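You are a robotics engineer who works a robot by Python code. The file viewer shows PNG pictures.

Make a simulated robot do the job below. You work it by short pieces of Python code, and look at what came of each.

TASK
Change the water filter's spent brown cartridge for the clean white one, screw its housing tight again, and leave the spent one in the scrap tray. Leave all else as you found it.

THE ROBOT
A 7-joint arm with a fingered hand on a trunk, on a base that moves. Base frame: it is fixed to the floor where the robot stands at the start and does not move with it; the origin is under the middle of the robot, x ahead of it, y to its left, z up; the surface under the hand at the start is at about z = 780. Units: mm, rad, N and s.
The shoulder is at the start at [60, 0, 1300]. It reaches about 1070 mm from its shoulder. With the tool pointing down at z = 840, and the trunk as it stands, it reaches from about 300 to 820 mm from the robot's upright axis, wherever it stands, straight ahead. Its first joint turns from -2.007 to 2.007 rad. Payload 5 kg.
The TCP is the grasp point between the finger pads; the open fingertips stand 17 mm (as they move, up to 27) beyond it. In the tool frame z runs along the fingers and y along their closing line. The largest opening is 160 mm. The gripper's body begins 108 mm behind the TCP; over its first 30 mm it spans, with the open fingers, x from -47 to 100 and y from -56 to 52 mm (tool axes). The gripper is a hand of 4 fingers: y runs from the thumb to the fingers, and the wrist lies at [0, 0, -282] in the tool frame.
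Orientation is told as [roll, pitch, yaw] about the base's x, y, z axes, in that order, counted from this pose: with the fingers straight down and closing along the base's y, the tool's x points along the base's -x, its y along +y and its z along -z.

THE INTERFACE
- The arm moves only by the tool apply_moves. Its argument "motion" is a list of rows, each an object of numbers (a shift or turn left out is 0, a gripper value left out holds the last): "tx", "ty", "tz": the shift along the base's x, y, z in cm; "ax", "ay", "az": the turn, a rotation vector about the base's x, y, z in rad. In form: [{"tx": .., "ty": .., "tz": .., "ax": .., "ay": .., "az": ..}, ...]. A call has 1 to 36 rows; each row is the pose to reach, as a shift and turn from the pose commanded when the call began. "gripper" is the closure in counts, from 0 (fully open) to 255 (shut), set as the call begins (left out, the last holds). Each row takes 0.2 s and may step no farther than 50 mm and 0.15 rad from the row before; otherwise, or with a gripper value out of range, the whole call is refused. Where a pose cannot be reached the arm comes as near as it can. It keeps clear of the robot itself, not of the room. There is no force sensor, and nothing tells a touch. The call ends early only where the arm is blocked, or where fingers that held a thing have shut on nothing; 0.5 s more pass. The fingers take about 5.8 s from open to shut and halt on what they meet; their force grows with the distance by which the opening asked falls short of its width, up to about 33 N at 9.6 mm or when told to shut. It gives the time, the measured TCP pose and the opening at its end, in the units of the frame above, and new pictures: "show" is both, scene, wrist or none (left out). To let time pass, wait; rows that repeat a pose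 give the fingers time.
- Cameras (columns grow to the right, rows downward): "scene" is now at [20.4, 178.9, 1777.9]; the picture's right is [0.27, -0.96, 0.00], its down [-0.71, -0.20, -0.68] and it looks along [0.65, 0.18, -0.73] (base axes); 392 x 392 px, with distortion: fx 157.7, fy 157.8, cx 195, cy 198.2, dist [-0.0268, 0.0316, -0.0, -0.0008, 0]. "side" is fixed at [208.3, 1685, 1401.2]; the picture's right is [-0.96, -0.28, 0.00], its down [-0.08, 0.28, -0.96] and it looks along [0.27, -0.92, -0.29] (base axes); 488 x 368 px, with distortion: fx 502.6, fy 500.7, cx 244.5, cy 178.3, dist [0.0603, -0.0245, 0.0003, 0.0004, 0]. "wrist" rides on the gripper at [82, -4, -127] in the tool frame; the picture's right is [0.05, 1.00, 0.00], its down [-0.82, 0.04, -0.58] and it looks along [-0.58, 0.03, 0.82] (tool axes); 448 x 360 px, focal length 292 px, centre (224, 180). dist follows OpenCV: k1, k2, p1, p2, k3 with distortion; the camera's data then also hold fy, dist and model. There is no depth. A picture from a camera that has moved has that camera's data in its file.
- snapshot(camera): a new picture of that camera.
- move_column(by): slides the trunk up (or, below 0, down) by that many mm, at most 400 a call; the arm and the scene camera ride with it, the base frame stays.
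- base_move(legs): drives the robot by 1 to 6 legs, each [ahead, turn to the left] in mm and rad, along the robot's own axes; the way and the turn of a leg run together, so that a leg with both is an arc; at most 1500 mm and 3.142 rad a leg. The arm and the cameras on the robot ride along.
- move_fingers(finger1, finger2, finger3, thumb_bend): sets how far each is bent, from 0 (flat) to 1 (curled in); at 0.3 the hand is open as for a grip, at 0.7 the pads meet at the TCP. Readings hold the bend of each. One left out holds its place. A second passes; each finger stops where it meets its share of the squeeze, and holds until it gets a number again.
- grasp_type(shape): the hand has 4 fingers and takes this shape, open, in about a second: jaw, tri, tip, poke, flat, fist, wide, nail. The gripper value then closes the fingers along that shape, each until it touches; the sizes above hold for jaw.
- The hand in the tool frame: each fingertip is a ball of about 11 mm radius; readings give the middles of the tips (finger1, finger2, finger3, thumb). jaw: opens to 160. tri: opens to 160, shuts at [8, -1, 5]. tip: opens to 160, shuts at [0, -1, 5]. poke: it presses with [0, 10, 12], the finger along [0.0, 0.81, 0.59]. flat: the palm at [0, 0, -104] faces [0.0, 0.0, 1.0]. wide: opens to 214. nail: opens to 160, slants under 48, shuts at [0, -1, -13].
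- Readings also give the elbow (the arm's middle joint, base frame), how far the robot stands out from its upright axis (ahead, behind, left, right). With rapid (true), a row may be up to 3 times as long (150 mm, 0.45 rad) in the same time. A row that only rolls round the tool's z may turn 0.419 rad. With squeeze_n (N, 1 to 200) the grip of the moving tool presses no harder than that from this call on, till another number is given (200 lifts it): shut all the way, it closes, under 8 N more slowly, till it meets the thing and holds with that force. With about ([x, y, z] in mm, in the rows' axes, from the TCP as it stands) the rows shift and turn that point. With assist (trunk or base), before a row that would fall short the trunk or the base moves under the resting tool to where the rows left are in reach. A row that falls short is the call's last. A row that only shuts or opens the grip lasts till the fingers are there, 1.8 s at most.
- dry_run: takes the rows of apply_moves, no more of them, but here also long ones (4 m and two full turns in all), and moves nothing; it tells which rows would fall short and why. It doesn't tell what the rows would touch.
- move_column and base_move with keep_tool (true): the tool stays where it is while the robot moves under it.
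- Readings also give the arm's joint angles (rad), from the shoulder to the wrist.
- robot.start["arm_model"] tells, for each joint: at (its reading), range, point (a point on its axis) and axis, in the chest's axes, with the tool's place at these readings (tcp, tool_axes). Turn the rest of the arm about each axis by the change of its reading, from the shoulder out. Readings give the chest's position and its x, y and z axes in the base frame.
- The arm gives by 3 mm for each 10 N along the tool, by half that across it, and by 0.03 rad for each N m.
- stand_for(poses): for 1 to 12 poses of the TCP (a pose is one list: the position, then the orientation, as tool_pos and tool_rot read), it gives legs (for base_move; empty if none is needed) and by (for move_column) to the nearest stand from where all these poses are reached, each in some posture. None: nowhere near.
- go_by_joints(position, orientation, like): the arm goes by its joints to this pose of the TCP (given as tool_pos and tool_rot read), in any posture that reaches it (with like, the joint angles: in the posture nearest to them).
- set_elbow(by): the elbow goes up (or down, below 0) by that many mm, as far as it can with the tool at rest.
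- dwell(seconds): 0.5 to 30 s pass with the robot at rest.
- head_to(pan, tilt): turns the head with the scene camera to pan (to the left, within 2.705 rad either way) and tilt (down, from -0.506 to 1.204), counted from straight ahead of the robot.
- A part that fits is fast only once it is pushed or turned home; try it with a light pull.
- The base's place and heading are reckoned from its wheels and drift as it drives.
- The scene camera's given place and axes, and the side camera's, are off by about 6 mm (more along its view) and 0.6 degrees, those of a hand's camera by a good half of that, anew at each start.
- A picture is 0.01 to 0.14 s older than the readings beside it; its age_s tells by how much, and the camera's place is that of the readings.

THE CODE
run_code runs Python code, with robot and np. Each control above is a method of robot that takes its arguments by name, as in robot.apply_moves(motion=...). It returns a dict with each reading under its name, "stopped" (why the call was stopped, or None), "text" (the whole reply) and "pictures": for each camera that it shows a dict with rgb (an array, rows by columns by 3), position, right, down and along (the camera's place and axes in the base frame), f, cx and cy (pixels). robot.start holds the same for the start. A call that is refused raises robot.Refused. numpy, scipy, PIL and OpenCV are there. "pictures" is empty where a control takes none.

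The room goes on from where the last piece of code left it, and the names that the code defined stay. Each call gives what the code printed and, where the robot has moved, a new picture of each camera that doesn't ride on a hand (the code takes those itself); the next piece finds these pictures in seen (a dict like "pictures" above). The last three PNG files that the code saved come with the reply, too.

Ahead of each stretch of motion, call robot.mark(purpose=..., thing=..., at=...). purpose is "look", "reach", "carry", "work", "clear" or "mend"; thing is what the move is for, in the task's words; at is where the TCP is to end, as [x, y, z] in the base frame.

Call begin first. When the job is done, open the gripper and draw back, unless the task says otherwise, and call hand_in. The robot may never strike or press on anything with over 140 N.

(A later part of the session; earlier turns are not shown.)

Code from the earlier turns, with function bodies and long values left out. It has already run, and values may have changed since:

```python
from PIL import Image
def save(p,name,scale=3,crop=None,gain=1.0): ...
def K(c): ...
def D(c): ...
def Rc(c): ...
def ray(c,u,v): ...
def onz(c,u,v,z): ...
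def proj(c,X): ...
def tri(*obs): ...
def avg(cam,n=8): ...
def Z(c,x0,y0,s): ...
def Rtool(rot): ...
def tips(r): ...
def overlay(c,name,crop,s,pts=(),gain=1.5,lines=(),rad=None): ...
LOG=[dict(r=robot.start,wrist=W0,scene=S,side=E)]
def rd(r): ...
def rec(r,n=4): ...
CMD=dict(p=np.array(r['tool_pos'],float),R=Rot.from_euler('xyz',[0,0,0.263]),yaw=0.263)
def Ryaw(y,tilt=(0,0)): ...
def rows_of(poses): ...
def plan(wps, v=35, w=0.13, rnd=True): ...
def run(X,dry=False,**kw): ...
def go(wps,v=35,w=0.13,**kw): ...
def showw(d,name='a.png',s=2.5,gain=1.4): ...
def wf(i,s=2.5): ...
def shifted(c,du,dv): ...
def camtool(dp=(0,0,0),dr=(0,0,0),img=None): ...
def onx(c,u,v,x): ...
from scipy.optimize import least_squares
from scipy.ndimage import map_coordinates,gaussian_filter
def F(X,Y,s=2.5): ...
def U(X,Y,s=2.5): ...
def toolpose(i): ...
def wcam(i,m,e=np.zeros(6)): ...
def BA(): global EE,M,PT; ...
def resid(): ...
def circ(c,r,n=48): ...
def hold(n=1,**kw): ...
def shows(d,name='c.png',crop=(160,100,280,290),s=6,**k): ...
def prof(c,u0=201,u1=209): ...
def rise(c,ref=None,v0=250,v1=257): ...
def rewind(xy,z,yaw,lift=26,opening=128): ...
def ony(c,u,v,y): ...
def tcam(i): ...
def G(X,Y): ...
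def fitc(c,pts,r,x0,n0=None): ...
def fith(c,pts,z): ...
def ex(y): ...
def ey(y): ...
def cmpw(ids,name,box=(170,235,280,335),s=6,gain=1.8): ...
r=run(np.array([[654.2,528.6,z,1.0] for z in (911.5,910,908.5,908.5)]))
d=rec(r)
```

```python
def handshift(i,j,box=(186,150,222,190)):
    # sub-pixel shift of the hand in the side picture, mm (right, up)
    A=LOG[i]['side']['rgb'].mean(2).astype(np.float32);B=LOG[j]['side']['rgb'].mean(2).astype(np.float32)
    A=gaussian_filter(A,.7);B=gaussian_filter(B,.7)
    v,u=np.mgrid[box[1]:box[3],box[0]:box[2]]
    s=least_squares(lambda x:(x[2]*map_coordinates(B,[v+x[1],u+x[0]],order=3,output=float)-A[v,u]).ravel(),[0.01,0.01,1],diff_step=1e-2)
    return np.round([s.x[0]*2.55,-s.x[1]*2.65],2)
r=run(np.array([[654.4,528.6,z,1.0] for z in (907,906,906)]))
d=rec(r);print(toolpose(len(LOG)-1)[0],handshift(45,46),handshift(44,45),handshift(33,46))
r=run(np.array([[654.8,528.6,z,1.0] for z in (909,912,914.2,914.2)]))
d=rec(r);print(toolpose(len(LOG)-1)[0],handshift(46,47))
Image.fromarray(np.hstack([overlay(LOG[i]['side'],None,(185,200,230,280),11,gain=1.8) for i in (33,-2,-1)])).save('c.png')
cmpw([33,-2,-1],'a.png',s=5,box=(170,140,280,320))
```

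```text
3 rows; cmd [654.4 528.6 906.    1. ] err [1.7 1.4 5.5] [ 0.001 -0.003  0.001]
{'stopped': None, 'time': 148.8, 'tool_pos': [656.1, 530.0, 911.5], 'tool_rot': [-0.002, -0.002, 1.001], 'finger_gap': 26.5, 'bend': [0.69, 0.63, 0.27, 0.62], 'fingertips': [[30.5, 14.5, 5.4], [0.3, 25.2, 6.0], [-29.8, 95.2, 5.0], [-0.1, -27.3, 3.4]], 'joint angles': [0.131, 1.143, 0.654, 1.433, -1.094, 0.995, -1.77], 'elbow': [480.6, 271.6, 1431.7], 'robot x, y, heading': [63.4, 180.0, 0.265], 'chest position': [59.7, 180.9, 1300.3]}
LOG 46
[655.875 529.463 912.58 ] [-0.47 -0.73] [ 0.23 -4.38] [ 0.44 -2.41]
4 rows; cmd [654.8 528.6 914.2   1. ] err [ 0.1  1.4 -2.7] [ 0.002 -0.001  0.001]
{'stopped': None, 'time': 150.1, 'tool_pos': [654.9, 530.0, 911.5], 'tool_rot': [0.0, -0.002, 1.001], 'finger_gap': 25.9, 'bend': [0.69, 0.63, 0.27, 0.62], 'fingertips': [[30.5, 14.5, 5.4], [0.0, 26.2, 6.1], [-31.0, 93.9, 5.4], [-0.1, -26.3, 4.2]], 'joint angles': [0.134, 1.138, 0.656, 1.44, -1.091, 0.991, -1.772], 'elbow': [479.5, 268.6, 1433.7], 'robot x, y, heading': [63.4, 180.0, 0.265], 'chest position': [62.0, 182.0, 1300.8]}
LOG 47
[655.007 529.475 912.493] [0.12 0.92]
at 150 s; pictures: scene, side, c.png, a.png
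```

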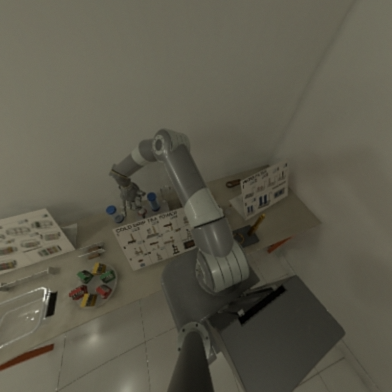

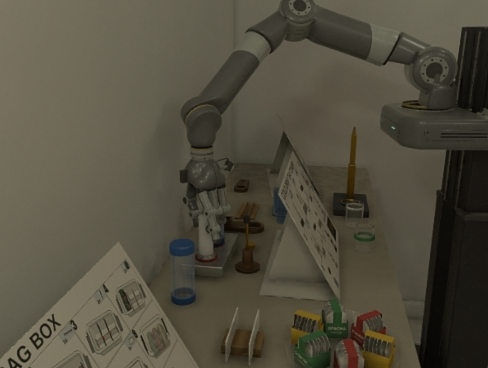

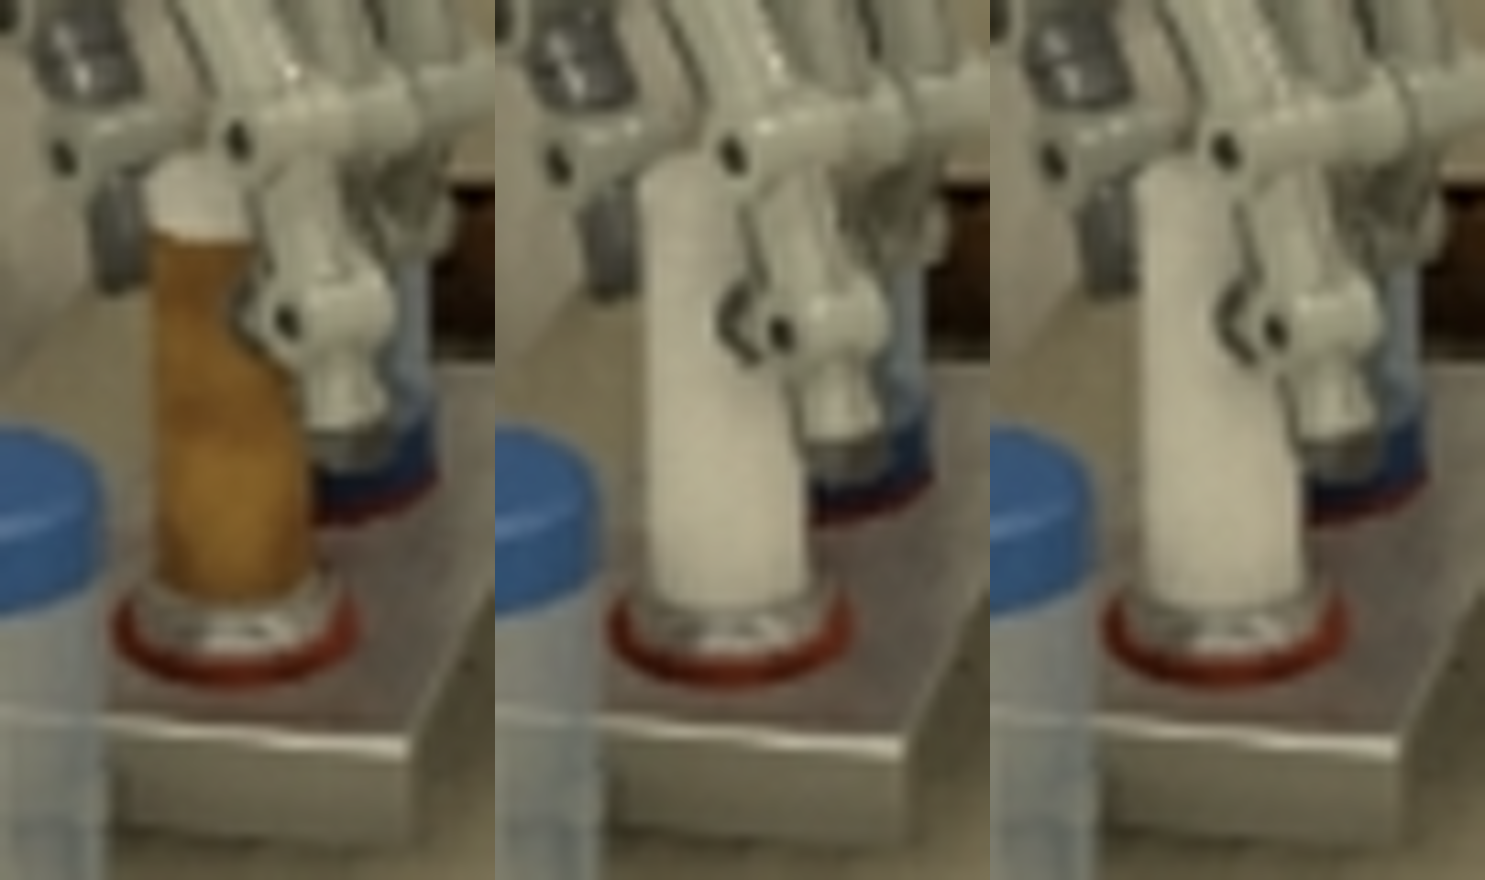

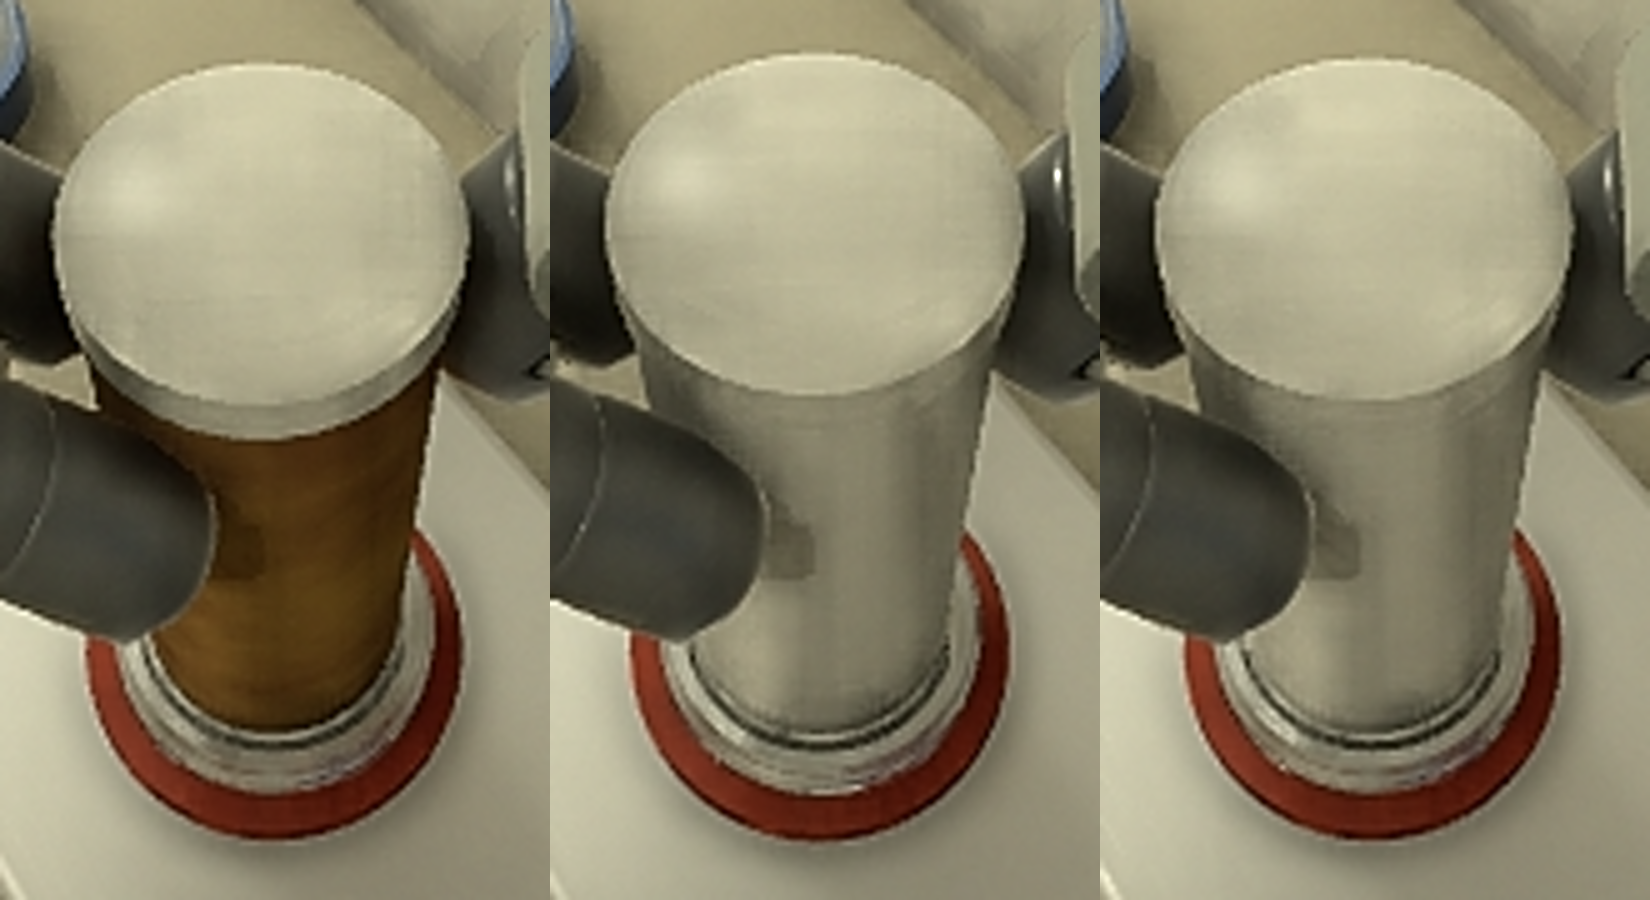

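```python
robot.mark(purpose='clear',thing="clean white cartridge",at=[655,528.6,985])
r=run(np.array([[655,528.6,912.5,1.0]]))
r=hold(1,gripper=150)
d=rec(r);cmpw([32,-1],'a.png',s=5,box=(170,140,280,320))
# parked housing, from the picture taken at its release, against the centred grip (LOG 15)
def cappose(i,Xl,Xr,Yt,Yb):
    c=tcam(i)
    def res(x):
        Pp=np.vstack([circ([x[0],x[1],x[2]],26.3),circ([x[0],x[1],x[2]+2.7],29),circ([x[0],x[1],x[2]+20],29)])
        q=proj(c,Pp);X=(447-q[:,0]+.5)*2.5-.5;Y=(359-q[:,1]+.5)*2.5-.5
        return [X.min()-Xl,X.max()-Xr,Y.min()-Yt,Y.max()-Yb]
    s=least_squares(res,[0,0,0.]);return s.x
ref=cappose(12,427,698,372,635);pk=cappose(30,447,711,385,638);print(ref,cappose(15,423,694,376,639),cappose(5,415,688,374,639),pk)
HP=np.array([644,690])+(pk[0]-ref[0])*ex(.5)+(pk[1]-ref[1])*ey(.5);HZ=929-(pk[2]-ref[2]);print(HP,HZ)
if r['finger_gap']>58:
    robot.mark(purpose='reach',thing="water filter's housing",at=[float(HP[0]),float(HP[1]),float(HZ-1)])
    r=go([[655,528.6,975,1.0],[638,565,1000,1.05]],v=28)
    r=robot.grasp_type(shape='jaw')
    X=plan([[628,620,995,1.6],[*HP,965,2.2]],v=25,w=0.12)
    q=run(X,dry=True)['text'];print(q)
    if q.startswith('every'):
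        r=run(X,gripper=125)
        d=rec(r);showw(d,'b.png');shows(d,crop=(140,120,270,310),s=5.5)
```

```text
1 rows; cmd [655.  528.6 912.5   1. ] err [ 0.   1.5 -1.1] [ 0.002 -0.001  0.   ]
{'stopped': None, 'time': 150.8, 'tool_pos': [655.0, 530.1, 911.4], 'tool_rot': [0.0, -0.002, 1.0], 'finger_gap': 25.8, 'bend': [0.69, 0.63, 0.27, 0.62], 'fingertips': [[30.5, 14.5, 5.4], [0.0, 26.2, 6.1], [-31.0, 93.9, 5.4], [-0.1, -26.3, 4.2]], 'joint angles': [0.134, 1.14, 0.656, 1.438, -1.091, 0.993, -1.772], 'elbow': [478.5, 268.9, 1435.8], 'robot x, y, heading': [63.4, 180.0, 0.265], 'chest position': [61.7, 181.8, 1300.9]}
1 rows; cmd [655.  528.6 912.5   1. ] err [ 0.3  1.2 -2. ] [ 0.002 -0.001  0.   ]
{'stopped': None, 'time': 152.5, 'tool_pos': [655.3, 529.8, 910.5], 'tool_rot': [0.0, -0.002, 1.0], 'finger_gap': 65.2, 'bend': [0.54, 0.54, 0.04, 0.54], 'fingertips': [[29.1, 42.3, 5.6], [0.2, 43.5, 6.4], [-29.5, 119.5, -10.8], [0.2, -45.0, 3.6]], 'joint angles': [0.133, 1.14, 0.654, 1.438, -1.091, 0.991, -1.77], 'elbow': [478.5, 268.9, 1435.8], 'robot x, y, heading': [63.5, 180.0, 0.265], 'chest position': [61.8, 181.9, 1300.8]}
LOG 48
[-1.305 -0.506  1.149] [-0.6    0.308  1.782] [-0.09   1.76   0.602] [-2.785 -4.091  6.927]
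[647.017 687.564] 923.2215273652664
6 rows; cmd [ 638.    565.   1000.      1.05] err [1.4 1.7 0. ] [-0.002  0.003 -0.001]
{'stopped': None, 'time': 154.2, 'tool_pos': [639.4, 566.7, 1000.0], 'tool_rot': [0.002, 0.003, 1.049], 'finger_gap': 65.2, 'bend': [0.54, 0.54, 0.02, 0.54], 'fingertips': [[29.1, 42.3, 5.6], [0.2, 43.5, 6.4], [-29.8, 124.5, -13.9], [0.2, -45.0, 3.6]], 'joint angles': [0.098, 1.009, 0.712, 1.445, -1.042, 1.134, -1.857], 'elbow': [452.3, 279.0, 1480.7], 'robot x, y, heading': [63.4, 180.0, 0.265], 'chest position': [62.0, 181.7, 1300.8]}
every row is in reach
fingertips at the last pose, as now bent (base frame): [[594.0, 611.0, 957.0], [577.0, 636.0, 957.0], [554.0, 657.0, 959.0], [721.0, 742.0, 959.0]]
12 rows; cmd [647.017 687.564 965.      2.2  ] err [-1.317  1.736 -1.3  ] [ 0.001 -0.004 -0.001]
{'stopped': None, 'time': 158.9, 'tool_pos': [645.7, 689.3, 963.7], 'tool_rot': [-0.004, 0.002, 2.199], 'finger_gap': 80.5, 'bend': [0.5, 0.5, 0.5, 0.5], 'fingertips': [[30.3, 51.0, 6.1], [-0.3, 51.5, 5.5], [-30.3, 51.2, 5.9], [-0.3, -52.3, 4.1]], 'joint angles': [-0.045, 1.395, 1.073, 1.002, -1.578, 1.501, -3.005], 'elbow': [474.2, 350.3, 1347.2], 'robot x, y, heading': [63.5, 180.0, 0.265], 'chest position': [61.5, 180.6, 1298.6]}
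LOG 49
at 159 s; pictures: scene, side, a.png, b.png, c.png
```

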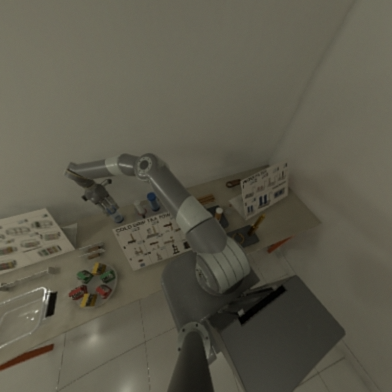

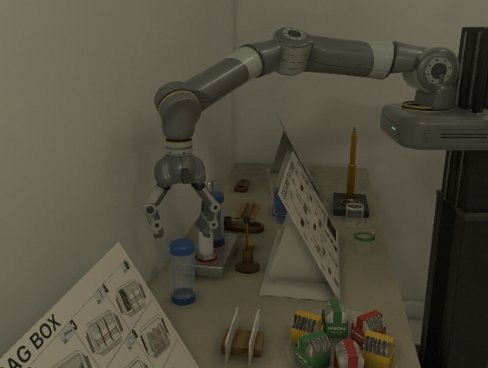

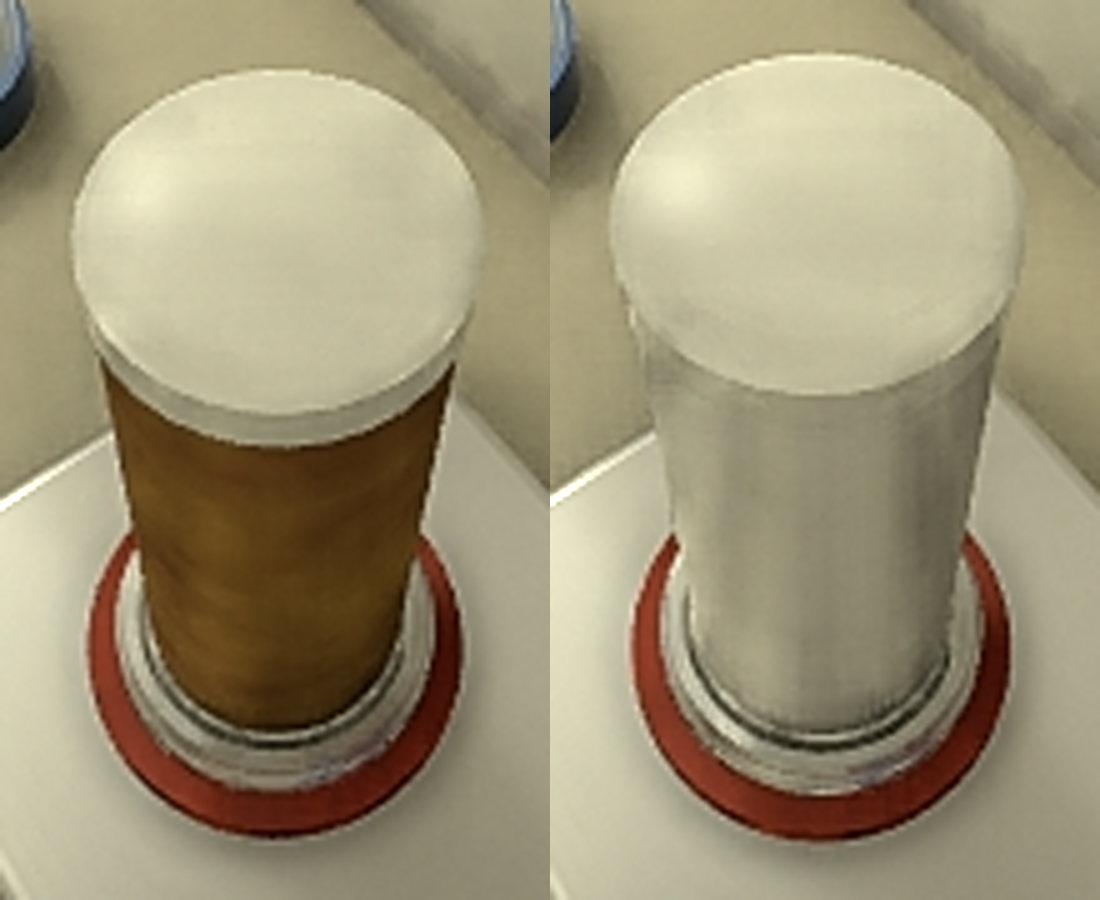

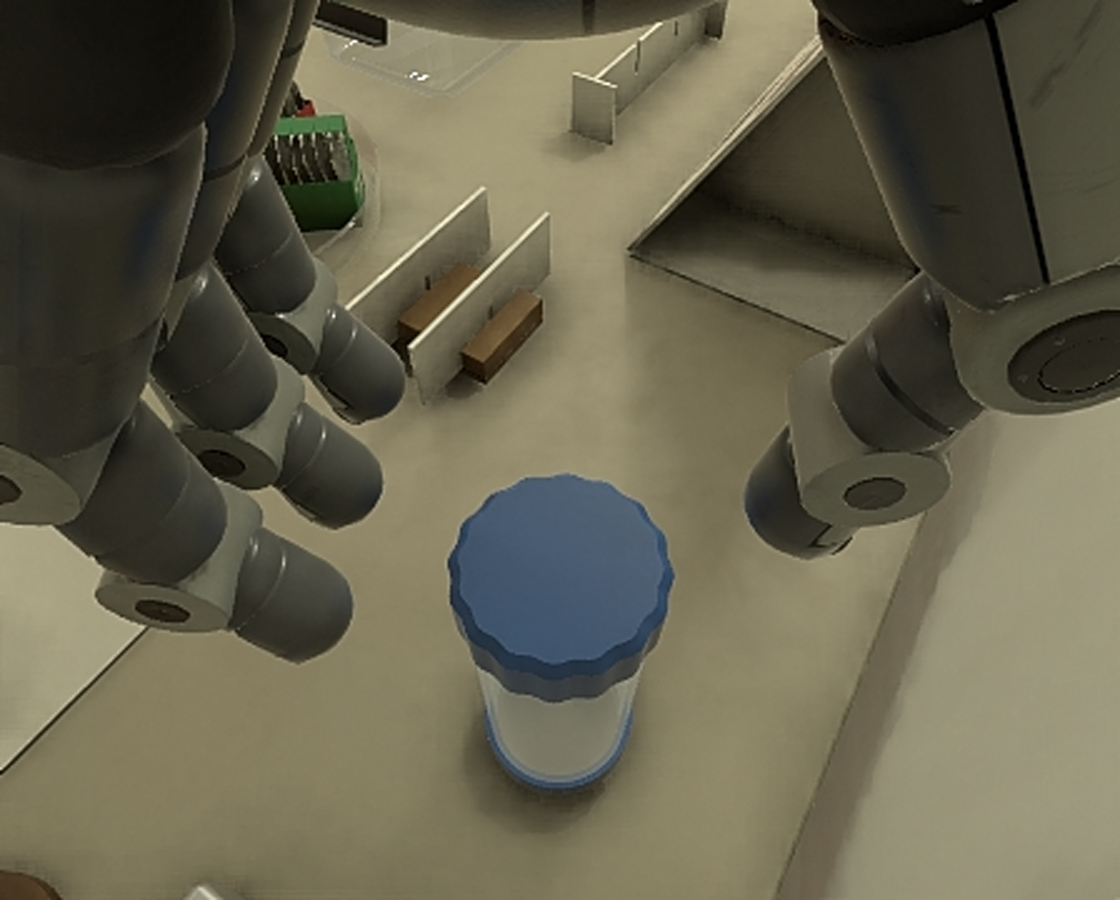

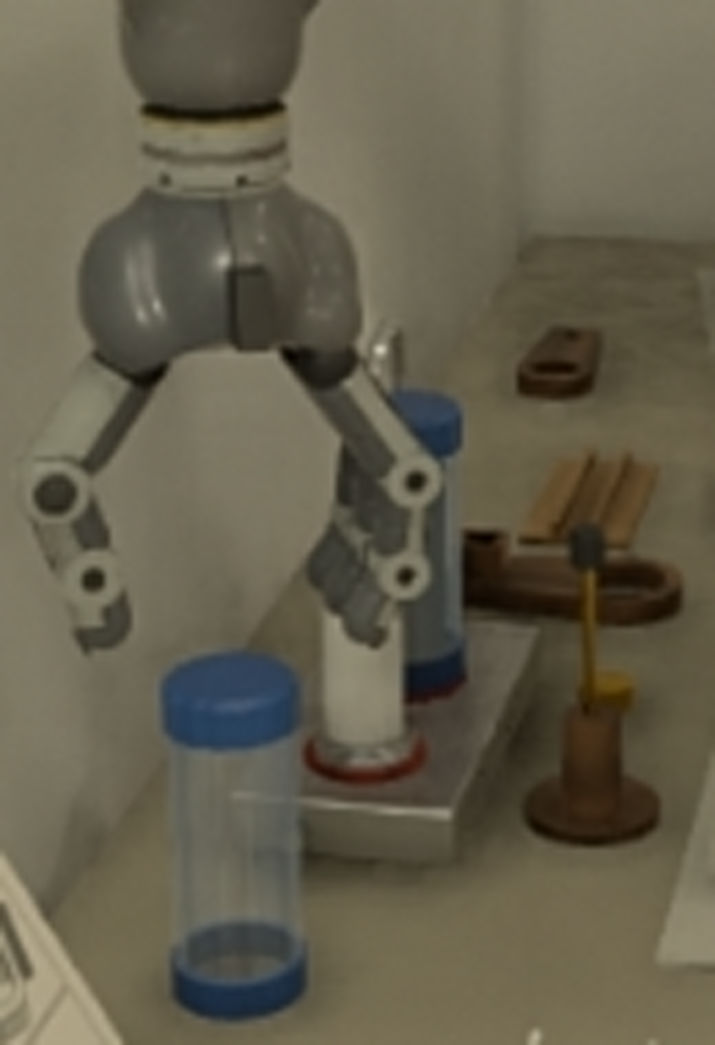

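```python
q=cappose(49,448,675,474,701);print(q)
xy=HP+0.5*((q[0]+1.0)*ex(2.2)+(q[1]+0.3)*ey(2.2));print(xy)
r=go([[*xy,922.3,2.15]],v=16)
d=rec(r);showw(d,'a.png')
r=hold(3,gripper=255)
if r['finger_gap']>45: r=hold(2,gripper=255)
d=rec(r);showw(d,'b.png');shows(d,crop=(140,120,270,310),s=5.5)
```

```text
[ 0.887 -0.515 41.349]
[647.659 686.864]
5 rows; cmd [647.659 686.864 922.3     2.15 ] err [-0.659 -0.264  0.5  ] [-0.005 -0.002  0.001]
{'stopped': None, 'time': 160.9, 'tool_pos': [647.0, 686.6, 922.8], 'tool_rot': [0.001, 0.005, 2.151], 'finger_gap': 80.5, 'bend': [0.5, 0.5, 0.5, 0.5], 'fingertips': [[30.3, 51.0, 6.1], [-0.3, 51.5, 5.5], [-30.3, 51.2, 5.9], [-0.3, -52.3, 4.1]], 'joint angles': [-0.061, 1.452, 1.044, 0.969, -1.571, 1.447, -2.948], 'elbow': [473.6, 351.4, 1325.9], 'robot x, y, heading': [63.4, 180.0, 0.265], 'chest position': [61.5, 180.2, 1298.7]}
LOG 50
3 rows; cmd [647.659 686.864 922.3     2.15 ] err [-0.959  0.036  0.2  ] [-0.003 -0.001  0.001]
{'stopped': None, 'time': 164.0, 'tool_pos': [646.7, 686.9, 922.5], 'tool_rot': [0.001, 0.003, 2.151], 'finger_gap': 41.9, 'bend': [0.66, 0.57, 0.65, 0.56], 'fingertips': [[30.2, 19.2, 6.9], [0.2, 36.3, 6.3], [-29.5, 21.3, 6.6], [0.3, -39.5, 4.0]], 'joint angles': [-0.061, 1.452, 1.044, 0.969, -1.571, 1.447, -2.95], 'elbow': [474.4, 353.4, 1323.9], 'robot x, y, heading': [63.4, 180.0, 0.265], 'chest position': [61.4, 180.5, 1298.7]}
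LOG 51
at 164 s; pictures: scene, side, a.png, b.png, c.png
```

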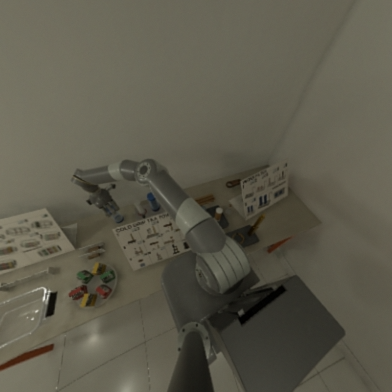

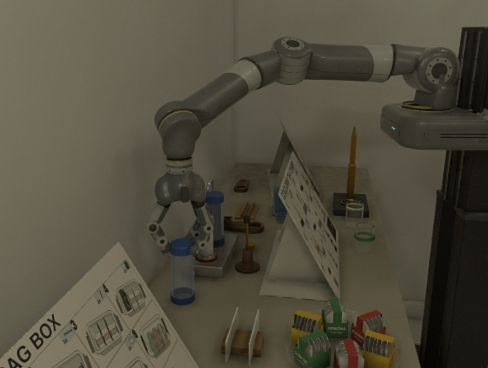

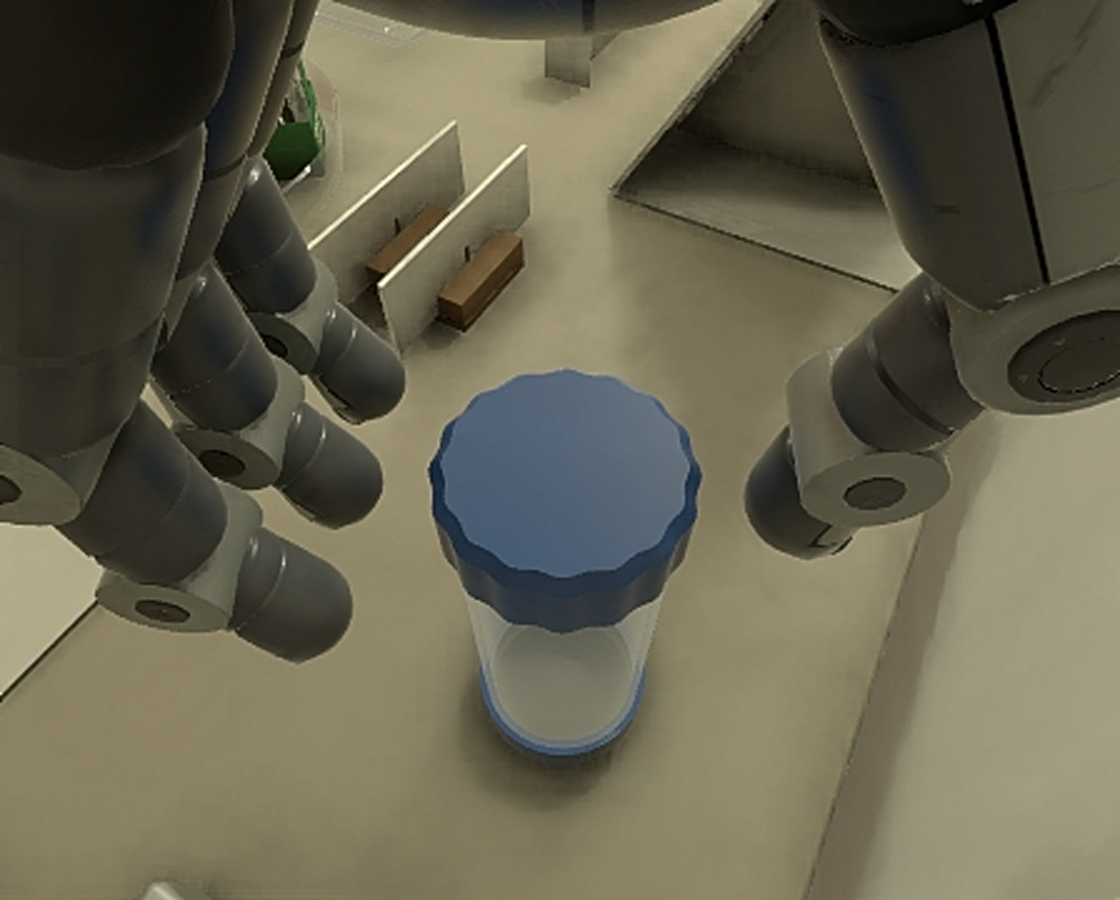

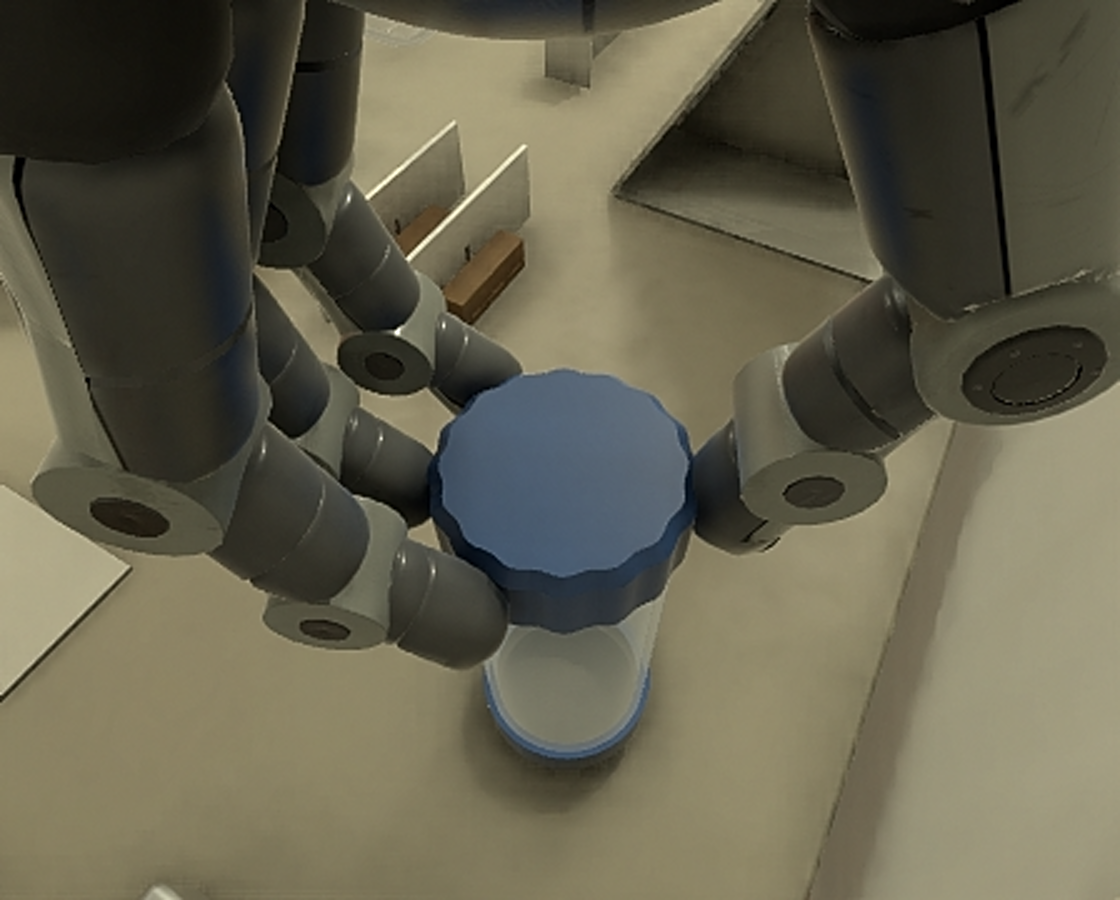

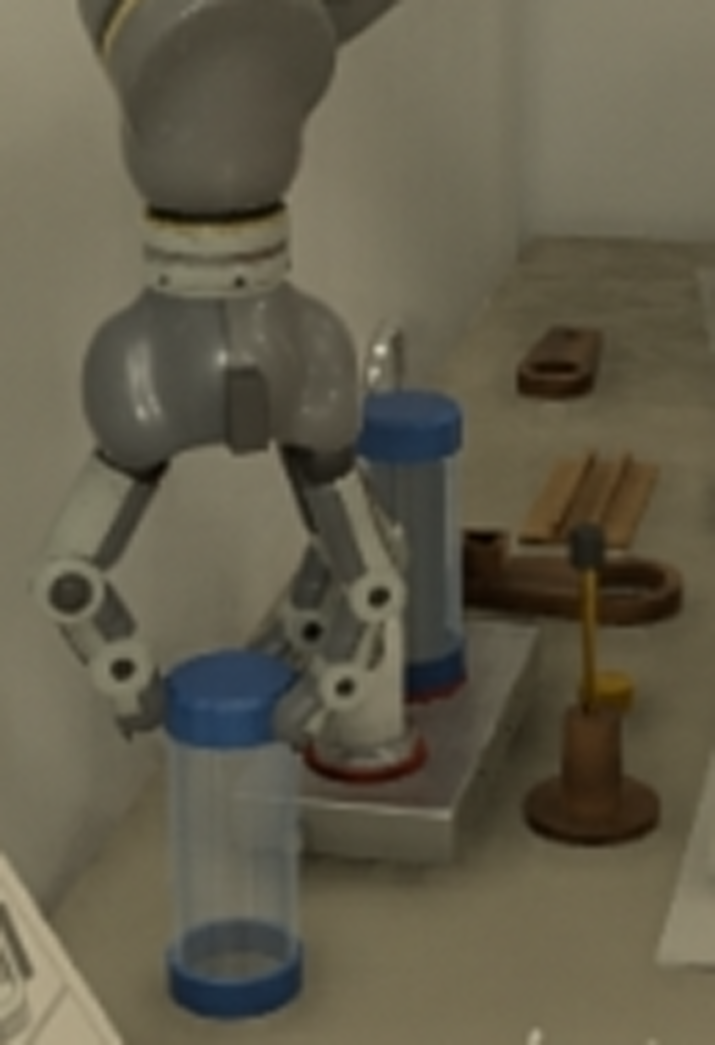

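```python
robot.mark(purpose='carry',thing="water filter's housing",at=[650.6,520.7,967])
X=plan([[*xy,960,2.15],[646,650,1060,2.13],[648,595,1095,2.13],[650,535,1093,2.15],[650,520.3,1082,2.15]],v=22)
q=run(X,dry=True)['text'];print(q)
if q.startswith('every'):
    r=run(X)
    d=rec(r);showw(d,'b.png');shows(d,crop=(165,130,255,280),s=7.5);cmpw([51,-1],'a.png',s=6,box=(170,225,280,345))
```

```text
every row is in reach
fingertips at the last pose, as now bent (base frame): [[651.0, 485.0, 1075.0], [621.0, 501.0, 1075.0], [617.0, 534.0, 1075.0], [683.0, 542.0, 1077.0]]
15 rows; cmd [ 650.    520.3  1082.      2.15] err [ 0.6 -0.3  0. ] [ 0.    -0.002  0.003]
{'stopped': None, 'time': 167.4, 'tool_pos': [650.6, 520.0, 1082.0], 'tool_rot': [-0.002, 0.001, 2.153], 'finger_gap': 42.2, 'bend': [0.66, 0.57, 0.65, 0.56], 'fingertips': [[30.2, 19.2, 6.9], [0.2, 36.3, 6.3], [-29.5, 21.3, 6.6], [0.3, -39.5, 4.0]], 'joint angles': [0.414, 1.1, 1.19, 1.499, -1.489, 1.506, -2.983], 'elbow': [473.4, 180.9, 1460.6], 'robot x, y, heading': [63.5, 180.0, 0.265], 'chest position': [61.6, 180.1, 1298.6]}
LOG 52
at 167 s; pictures: scene, side, b.png, c.png, a.png
```

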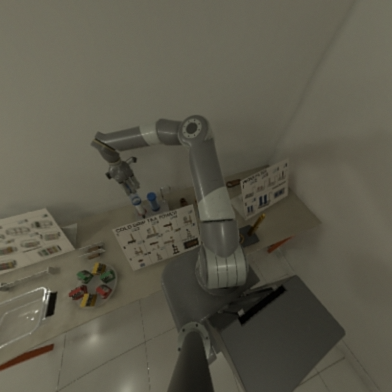

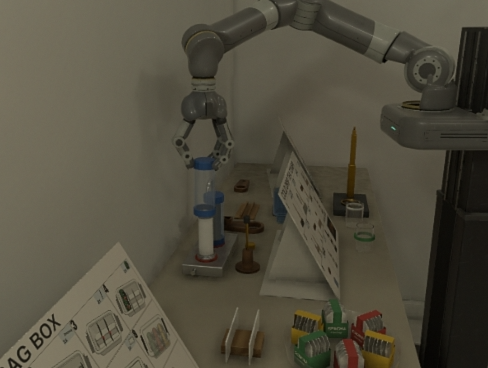

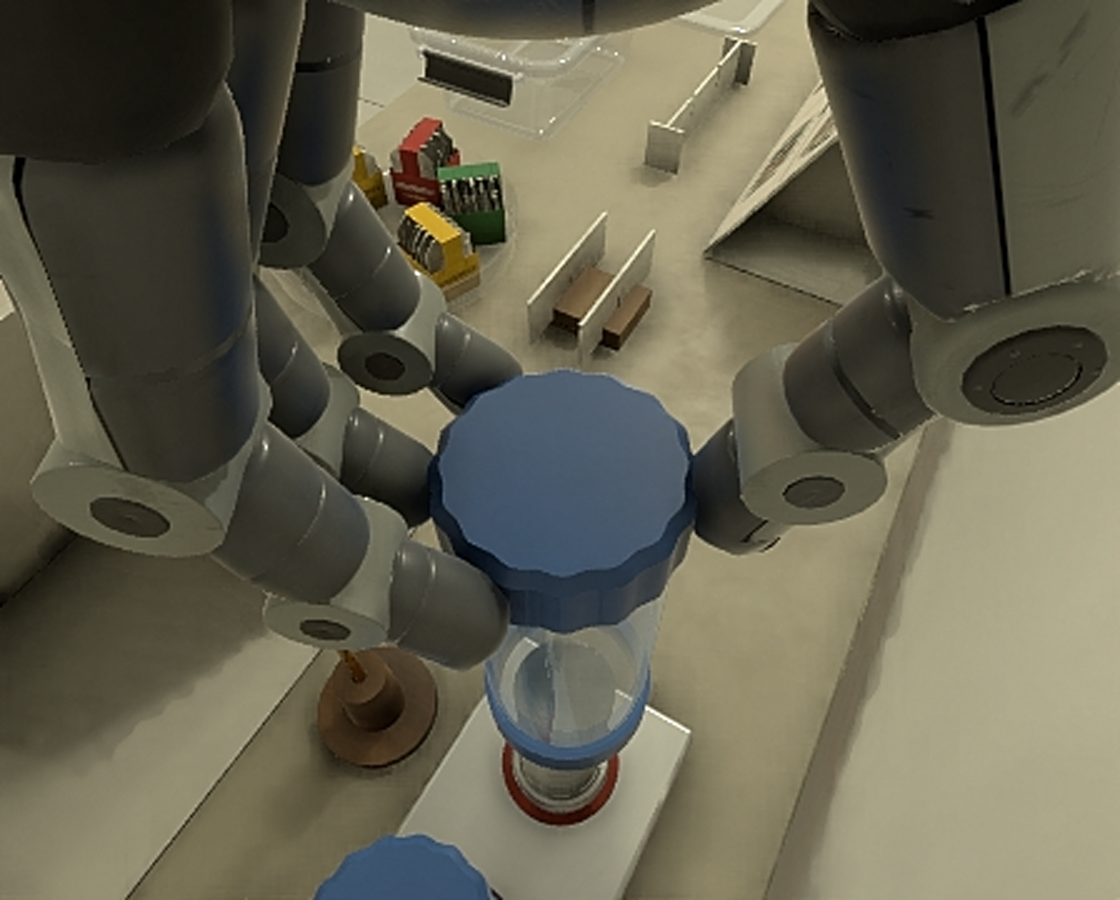

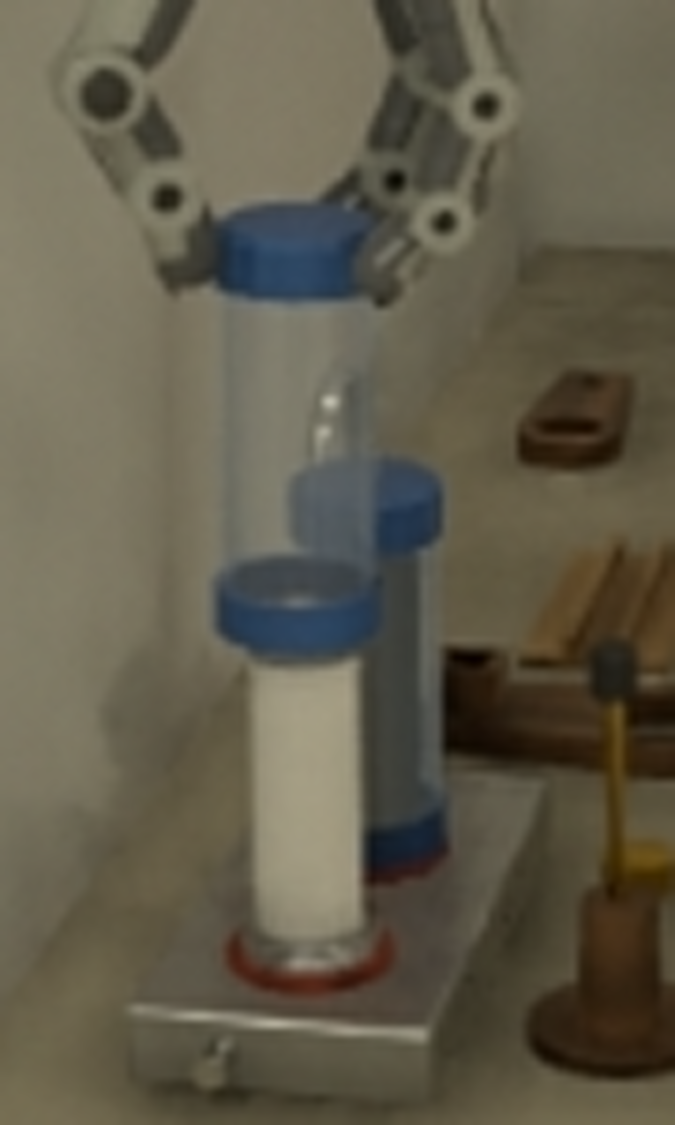

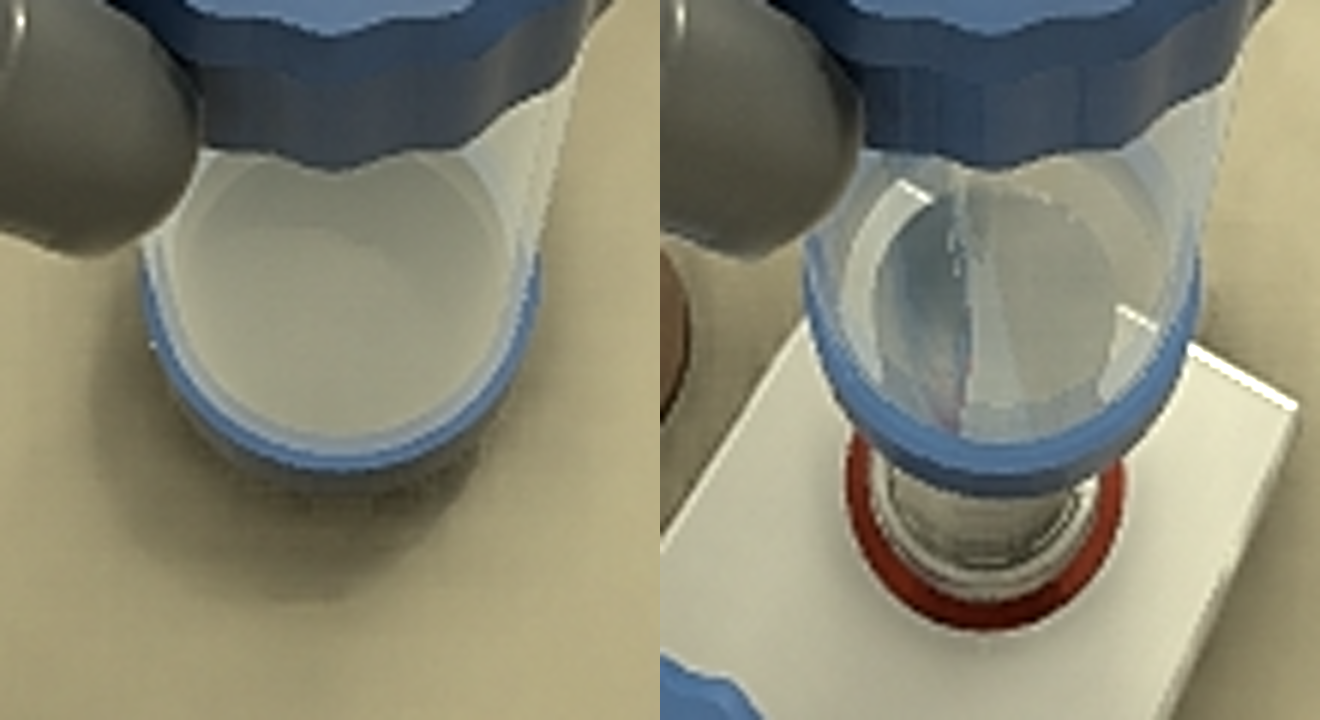

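```python
def Gf(box,s):
    wd=(box[2]-box[0])*s
    return lambda X,Y:(447-(box[0]+(X%wd+.5)/s-.5),359-(box[1]+(Y+.5)/s-.5))
g=Gf((170,225,280,345),6);c=tcam(52)
ring=fith(c,[g(*p) for p in [(815,355),(850,428),(920,483),(1000,499),(1080,482),(1148,430),(1185,360)]],141)
oring=fith(c,[g(*p) for p in [(852,445),(846,500),(875,575),(930,620),(985,631),(1045,618),(1100,570),(1125,500)]],1081-814)
print(ring,oring,fith(c,[g(*p) for p in [(875,305),(910,228),(995,192),(1080,225),(1115,305)]],152))
print('ref',fith(tcam(26),[G(*p) for p in [(212,730),(250,810),(300,850),(370,868),(440,852),(495,805),(530,730)]],141),fith(tcam(26),[G(*p) for p in [(228,790),(265,850),(315,885),(370,896),(430,883),(485,842),(515,790)]],165))
xy=CMD['p'][:2]+1.5*ey(2.15);print(xy)
r=go([[*xy,1076,2.15],[*xy,977,2.15]],v=11)
d=rec(r);showw(d,'b.png');shows(d,crop=(175,170,245,280),s=10);cmpw([26,-1],'a.png',s=6,box=(170,225,280,345))
```

```text
[ 0.642 -2.502 29.194  0.132] [-0.36  -0.542 29.518  0.235] [-0.708 -1.887 19.005  0.194]
ref [ 0.763 -0.29  29.266  0.296] [ 0.491 -0.382 29.584  0.102]
[648.745 519.479]
12 rows; cmd [648.745 519.479 977.      2.15 ] err [ 1.855  1.021 -1.   ] [-0.003 -0.002  0.003]
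{'stopped': None, 'time': 170.1, 'tool_pos': [650.6, 520.5, 976.0], 'tool_rot': [0.0, 0.003, 2.153], 'finger_gap': 41.8, 'bend': [0.66, 0.57, 0.65, 0.56], 'fingertips': [[30.2, 19.2, 6.9], [0.2, 36.3, 6.3], [-29.5, 21.3, 6.6], [0.3, -39.5, 4.0]], 'joint angles': [0.386, 1.253, 1.108, 1.511, -1.581, 1.365, -2.873], 'elbow': [495.2, 188.0, 1403.4], 'robot x, y, heading': [63.4, 180.0, 0.265], 'chest position': [61.9, 181.9, 1300.0]}
LOG 53
at 170 s; pictures: scene, side, b.png, c.png, a.png
```

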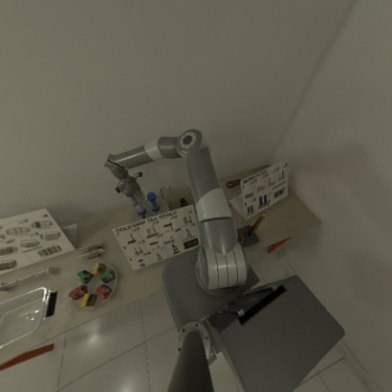

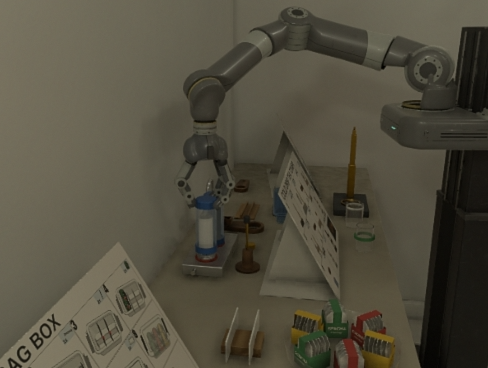

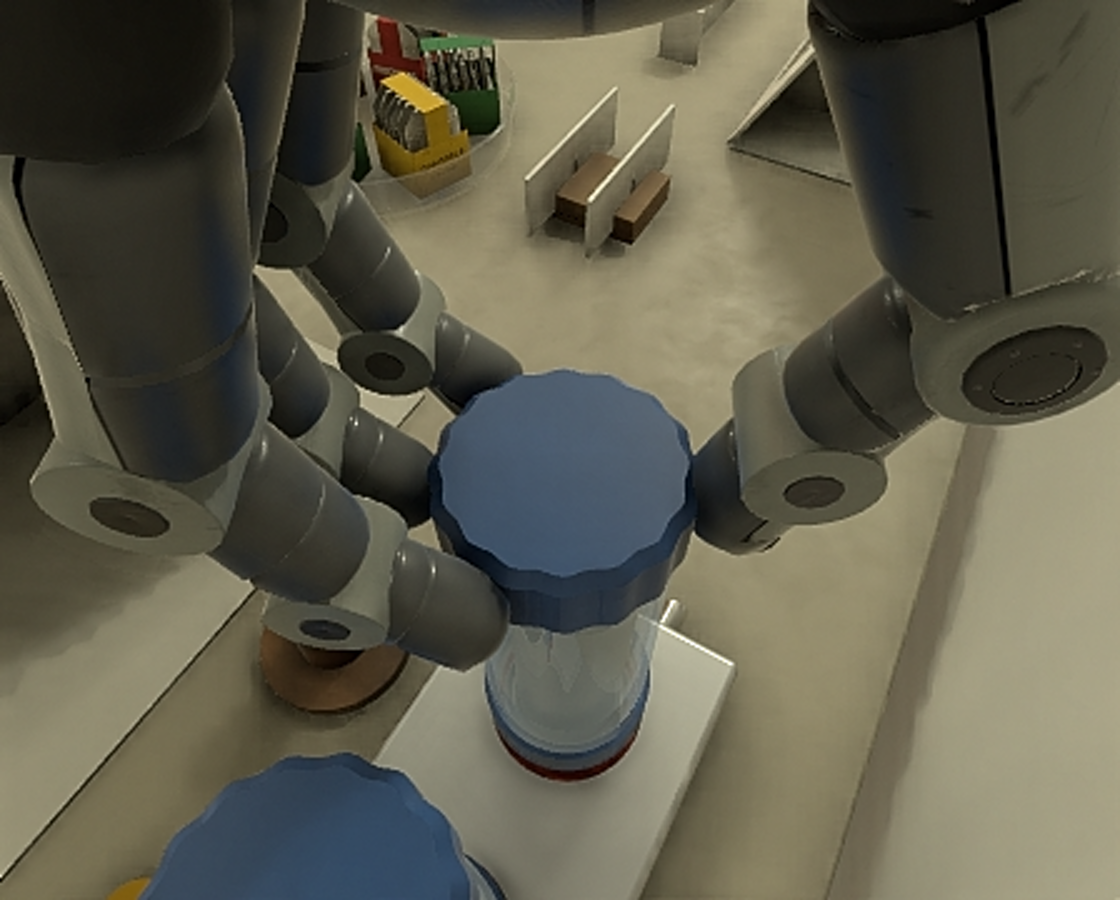

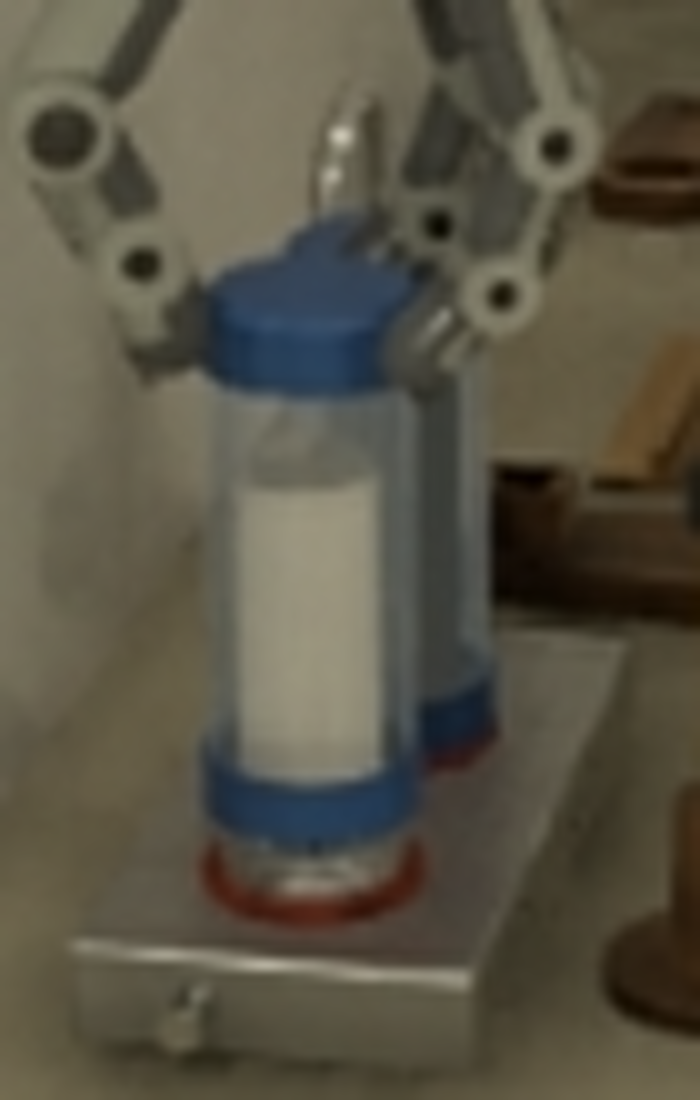

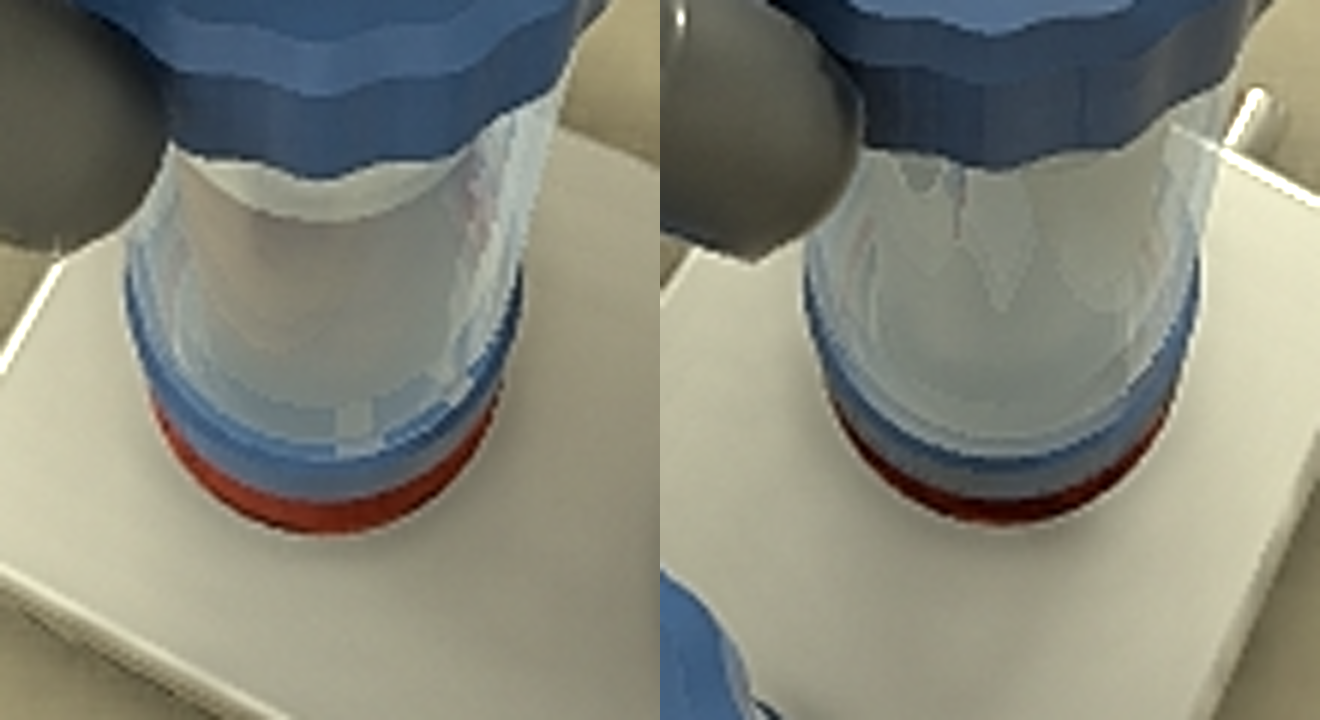

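```python
r=run(np.array([[648.6,519.7,z,2.15] for z in (975,972,969,966.5,964.5,964)]))
d=rec(r);shows(d,crop=(175,170,245,280),s=10);cmpw([23,-1],'a.png',s=6,box=(170,225,280,345))
print(toolpose(len(LOG)-1)[0],rise(d['side']),rise(d['side'],v0=212,v1=217))
def cmps(ids,name,crop=(190,190,222,280),s=10): Image.fromarray(np.hstack([overlay(LOG[i]['side'],None,crop,s,gain=2) for i in ids])).save(name)
cmps([23,25,-2,-1],'b.png')
```

```text
6 rows; cmd [648.6  519.7  964.     2.15] err [3.7 1.2 2.7] [ 0.    -0.002  0.003]
{'stopped': None, 'time': 171.5, 'tool_pos': [652.3, 520.9, 966.7], 'tool_rot': [-0.002, 0.001, 2.153], 'finger_gap': 42.3, 'bend': [0.66, 0.58, 0.65, 0.56], 'fingertips': [[30.2, 19.2, 6.9], [0.2, 36.3, 6.3], [-30.2, 19.6, 5.8], [0.3, -39.5, 4.0]], 'joint angles': [0.379, 1.265, 1.096, 1.503, -1.585, 1.351, -2.868], 'elbow': [496.1, 191.7, 1398.9], 'robot x, y, heading': [63.5, 180.0, 0.265], 'chest position': [61.8, 181.8, 1300.1]}
LOG 54
[651.283 520.322 967.182] (np.float64(9.03), np.float64(42.9)) (np.float64(9.85), np.float64(22.4))
at 172 s; pictures: scene, side, c.png, a.png, b.png
```

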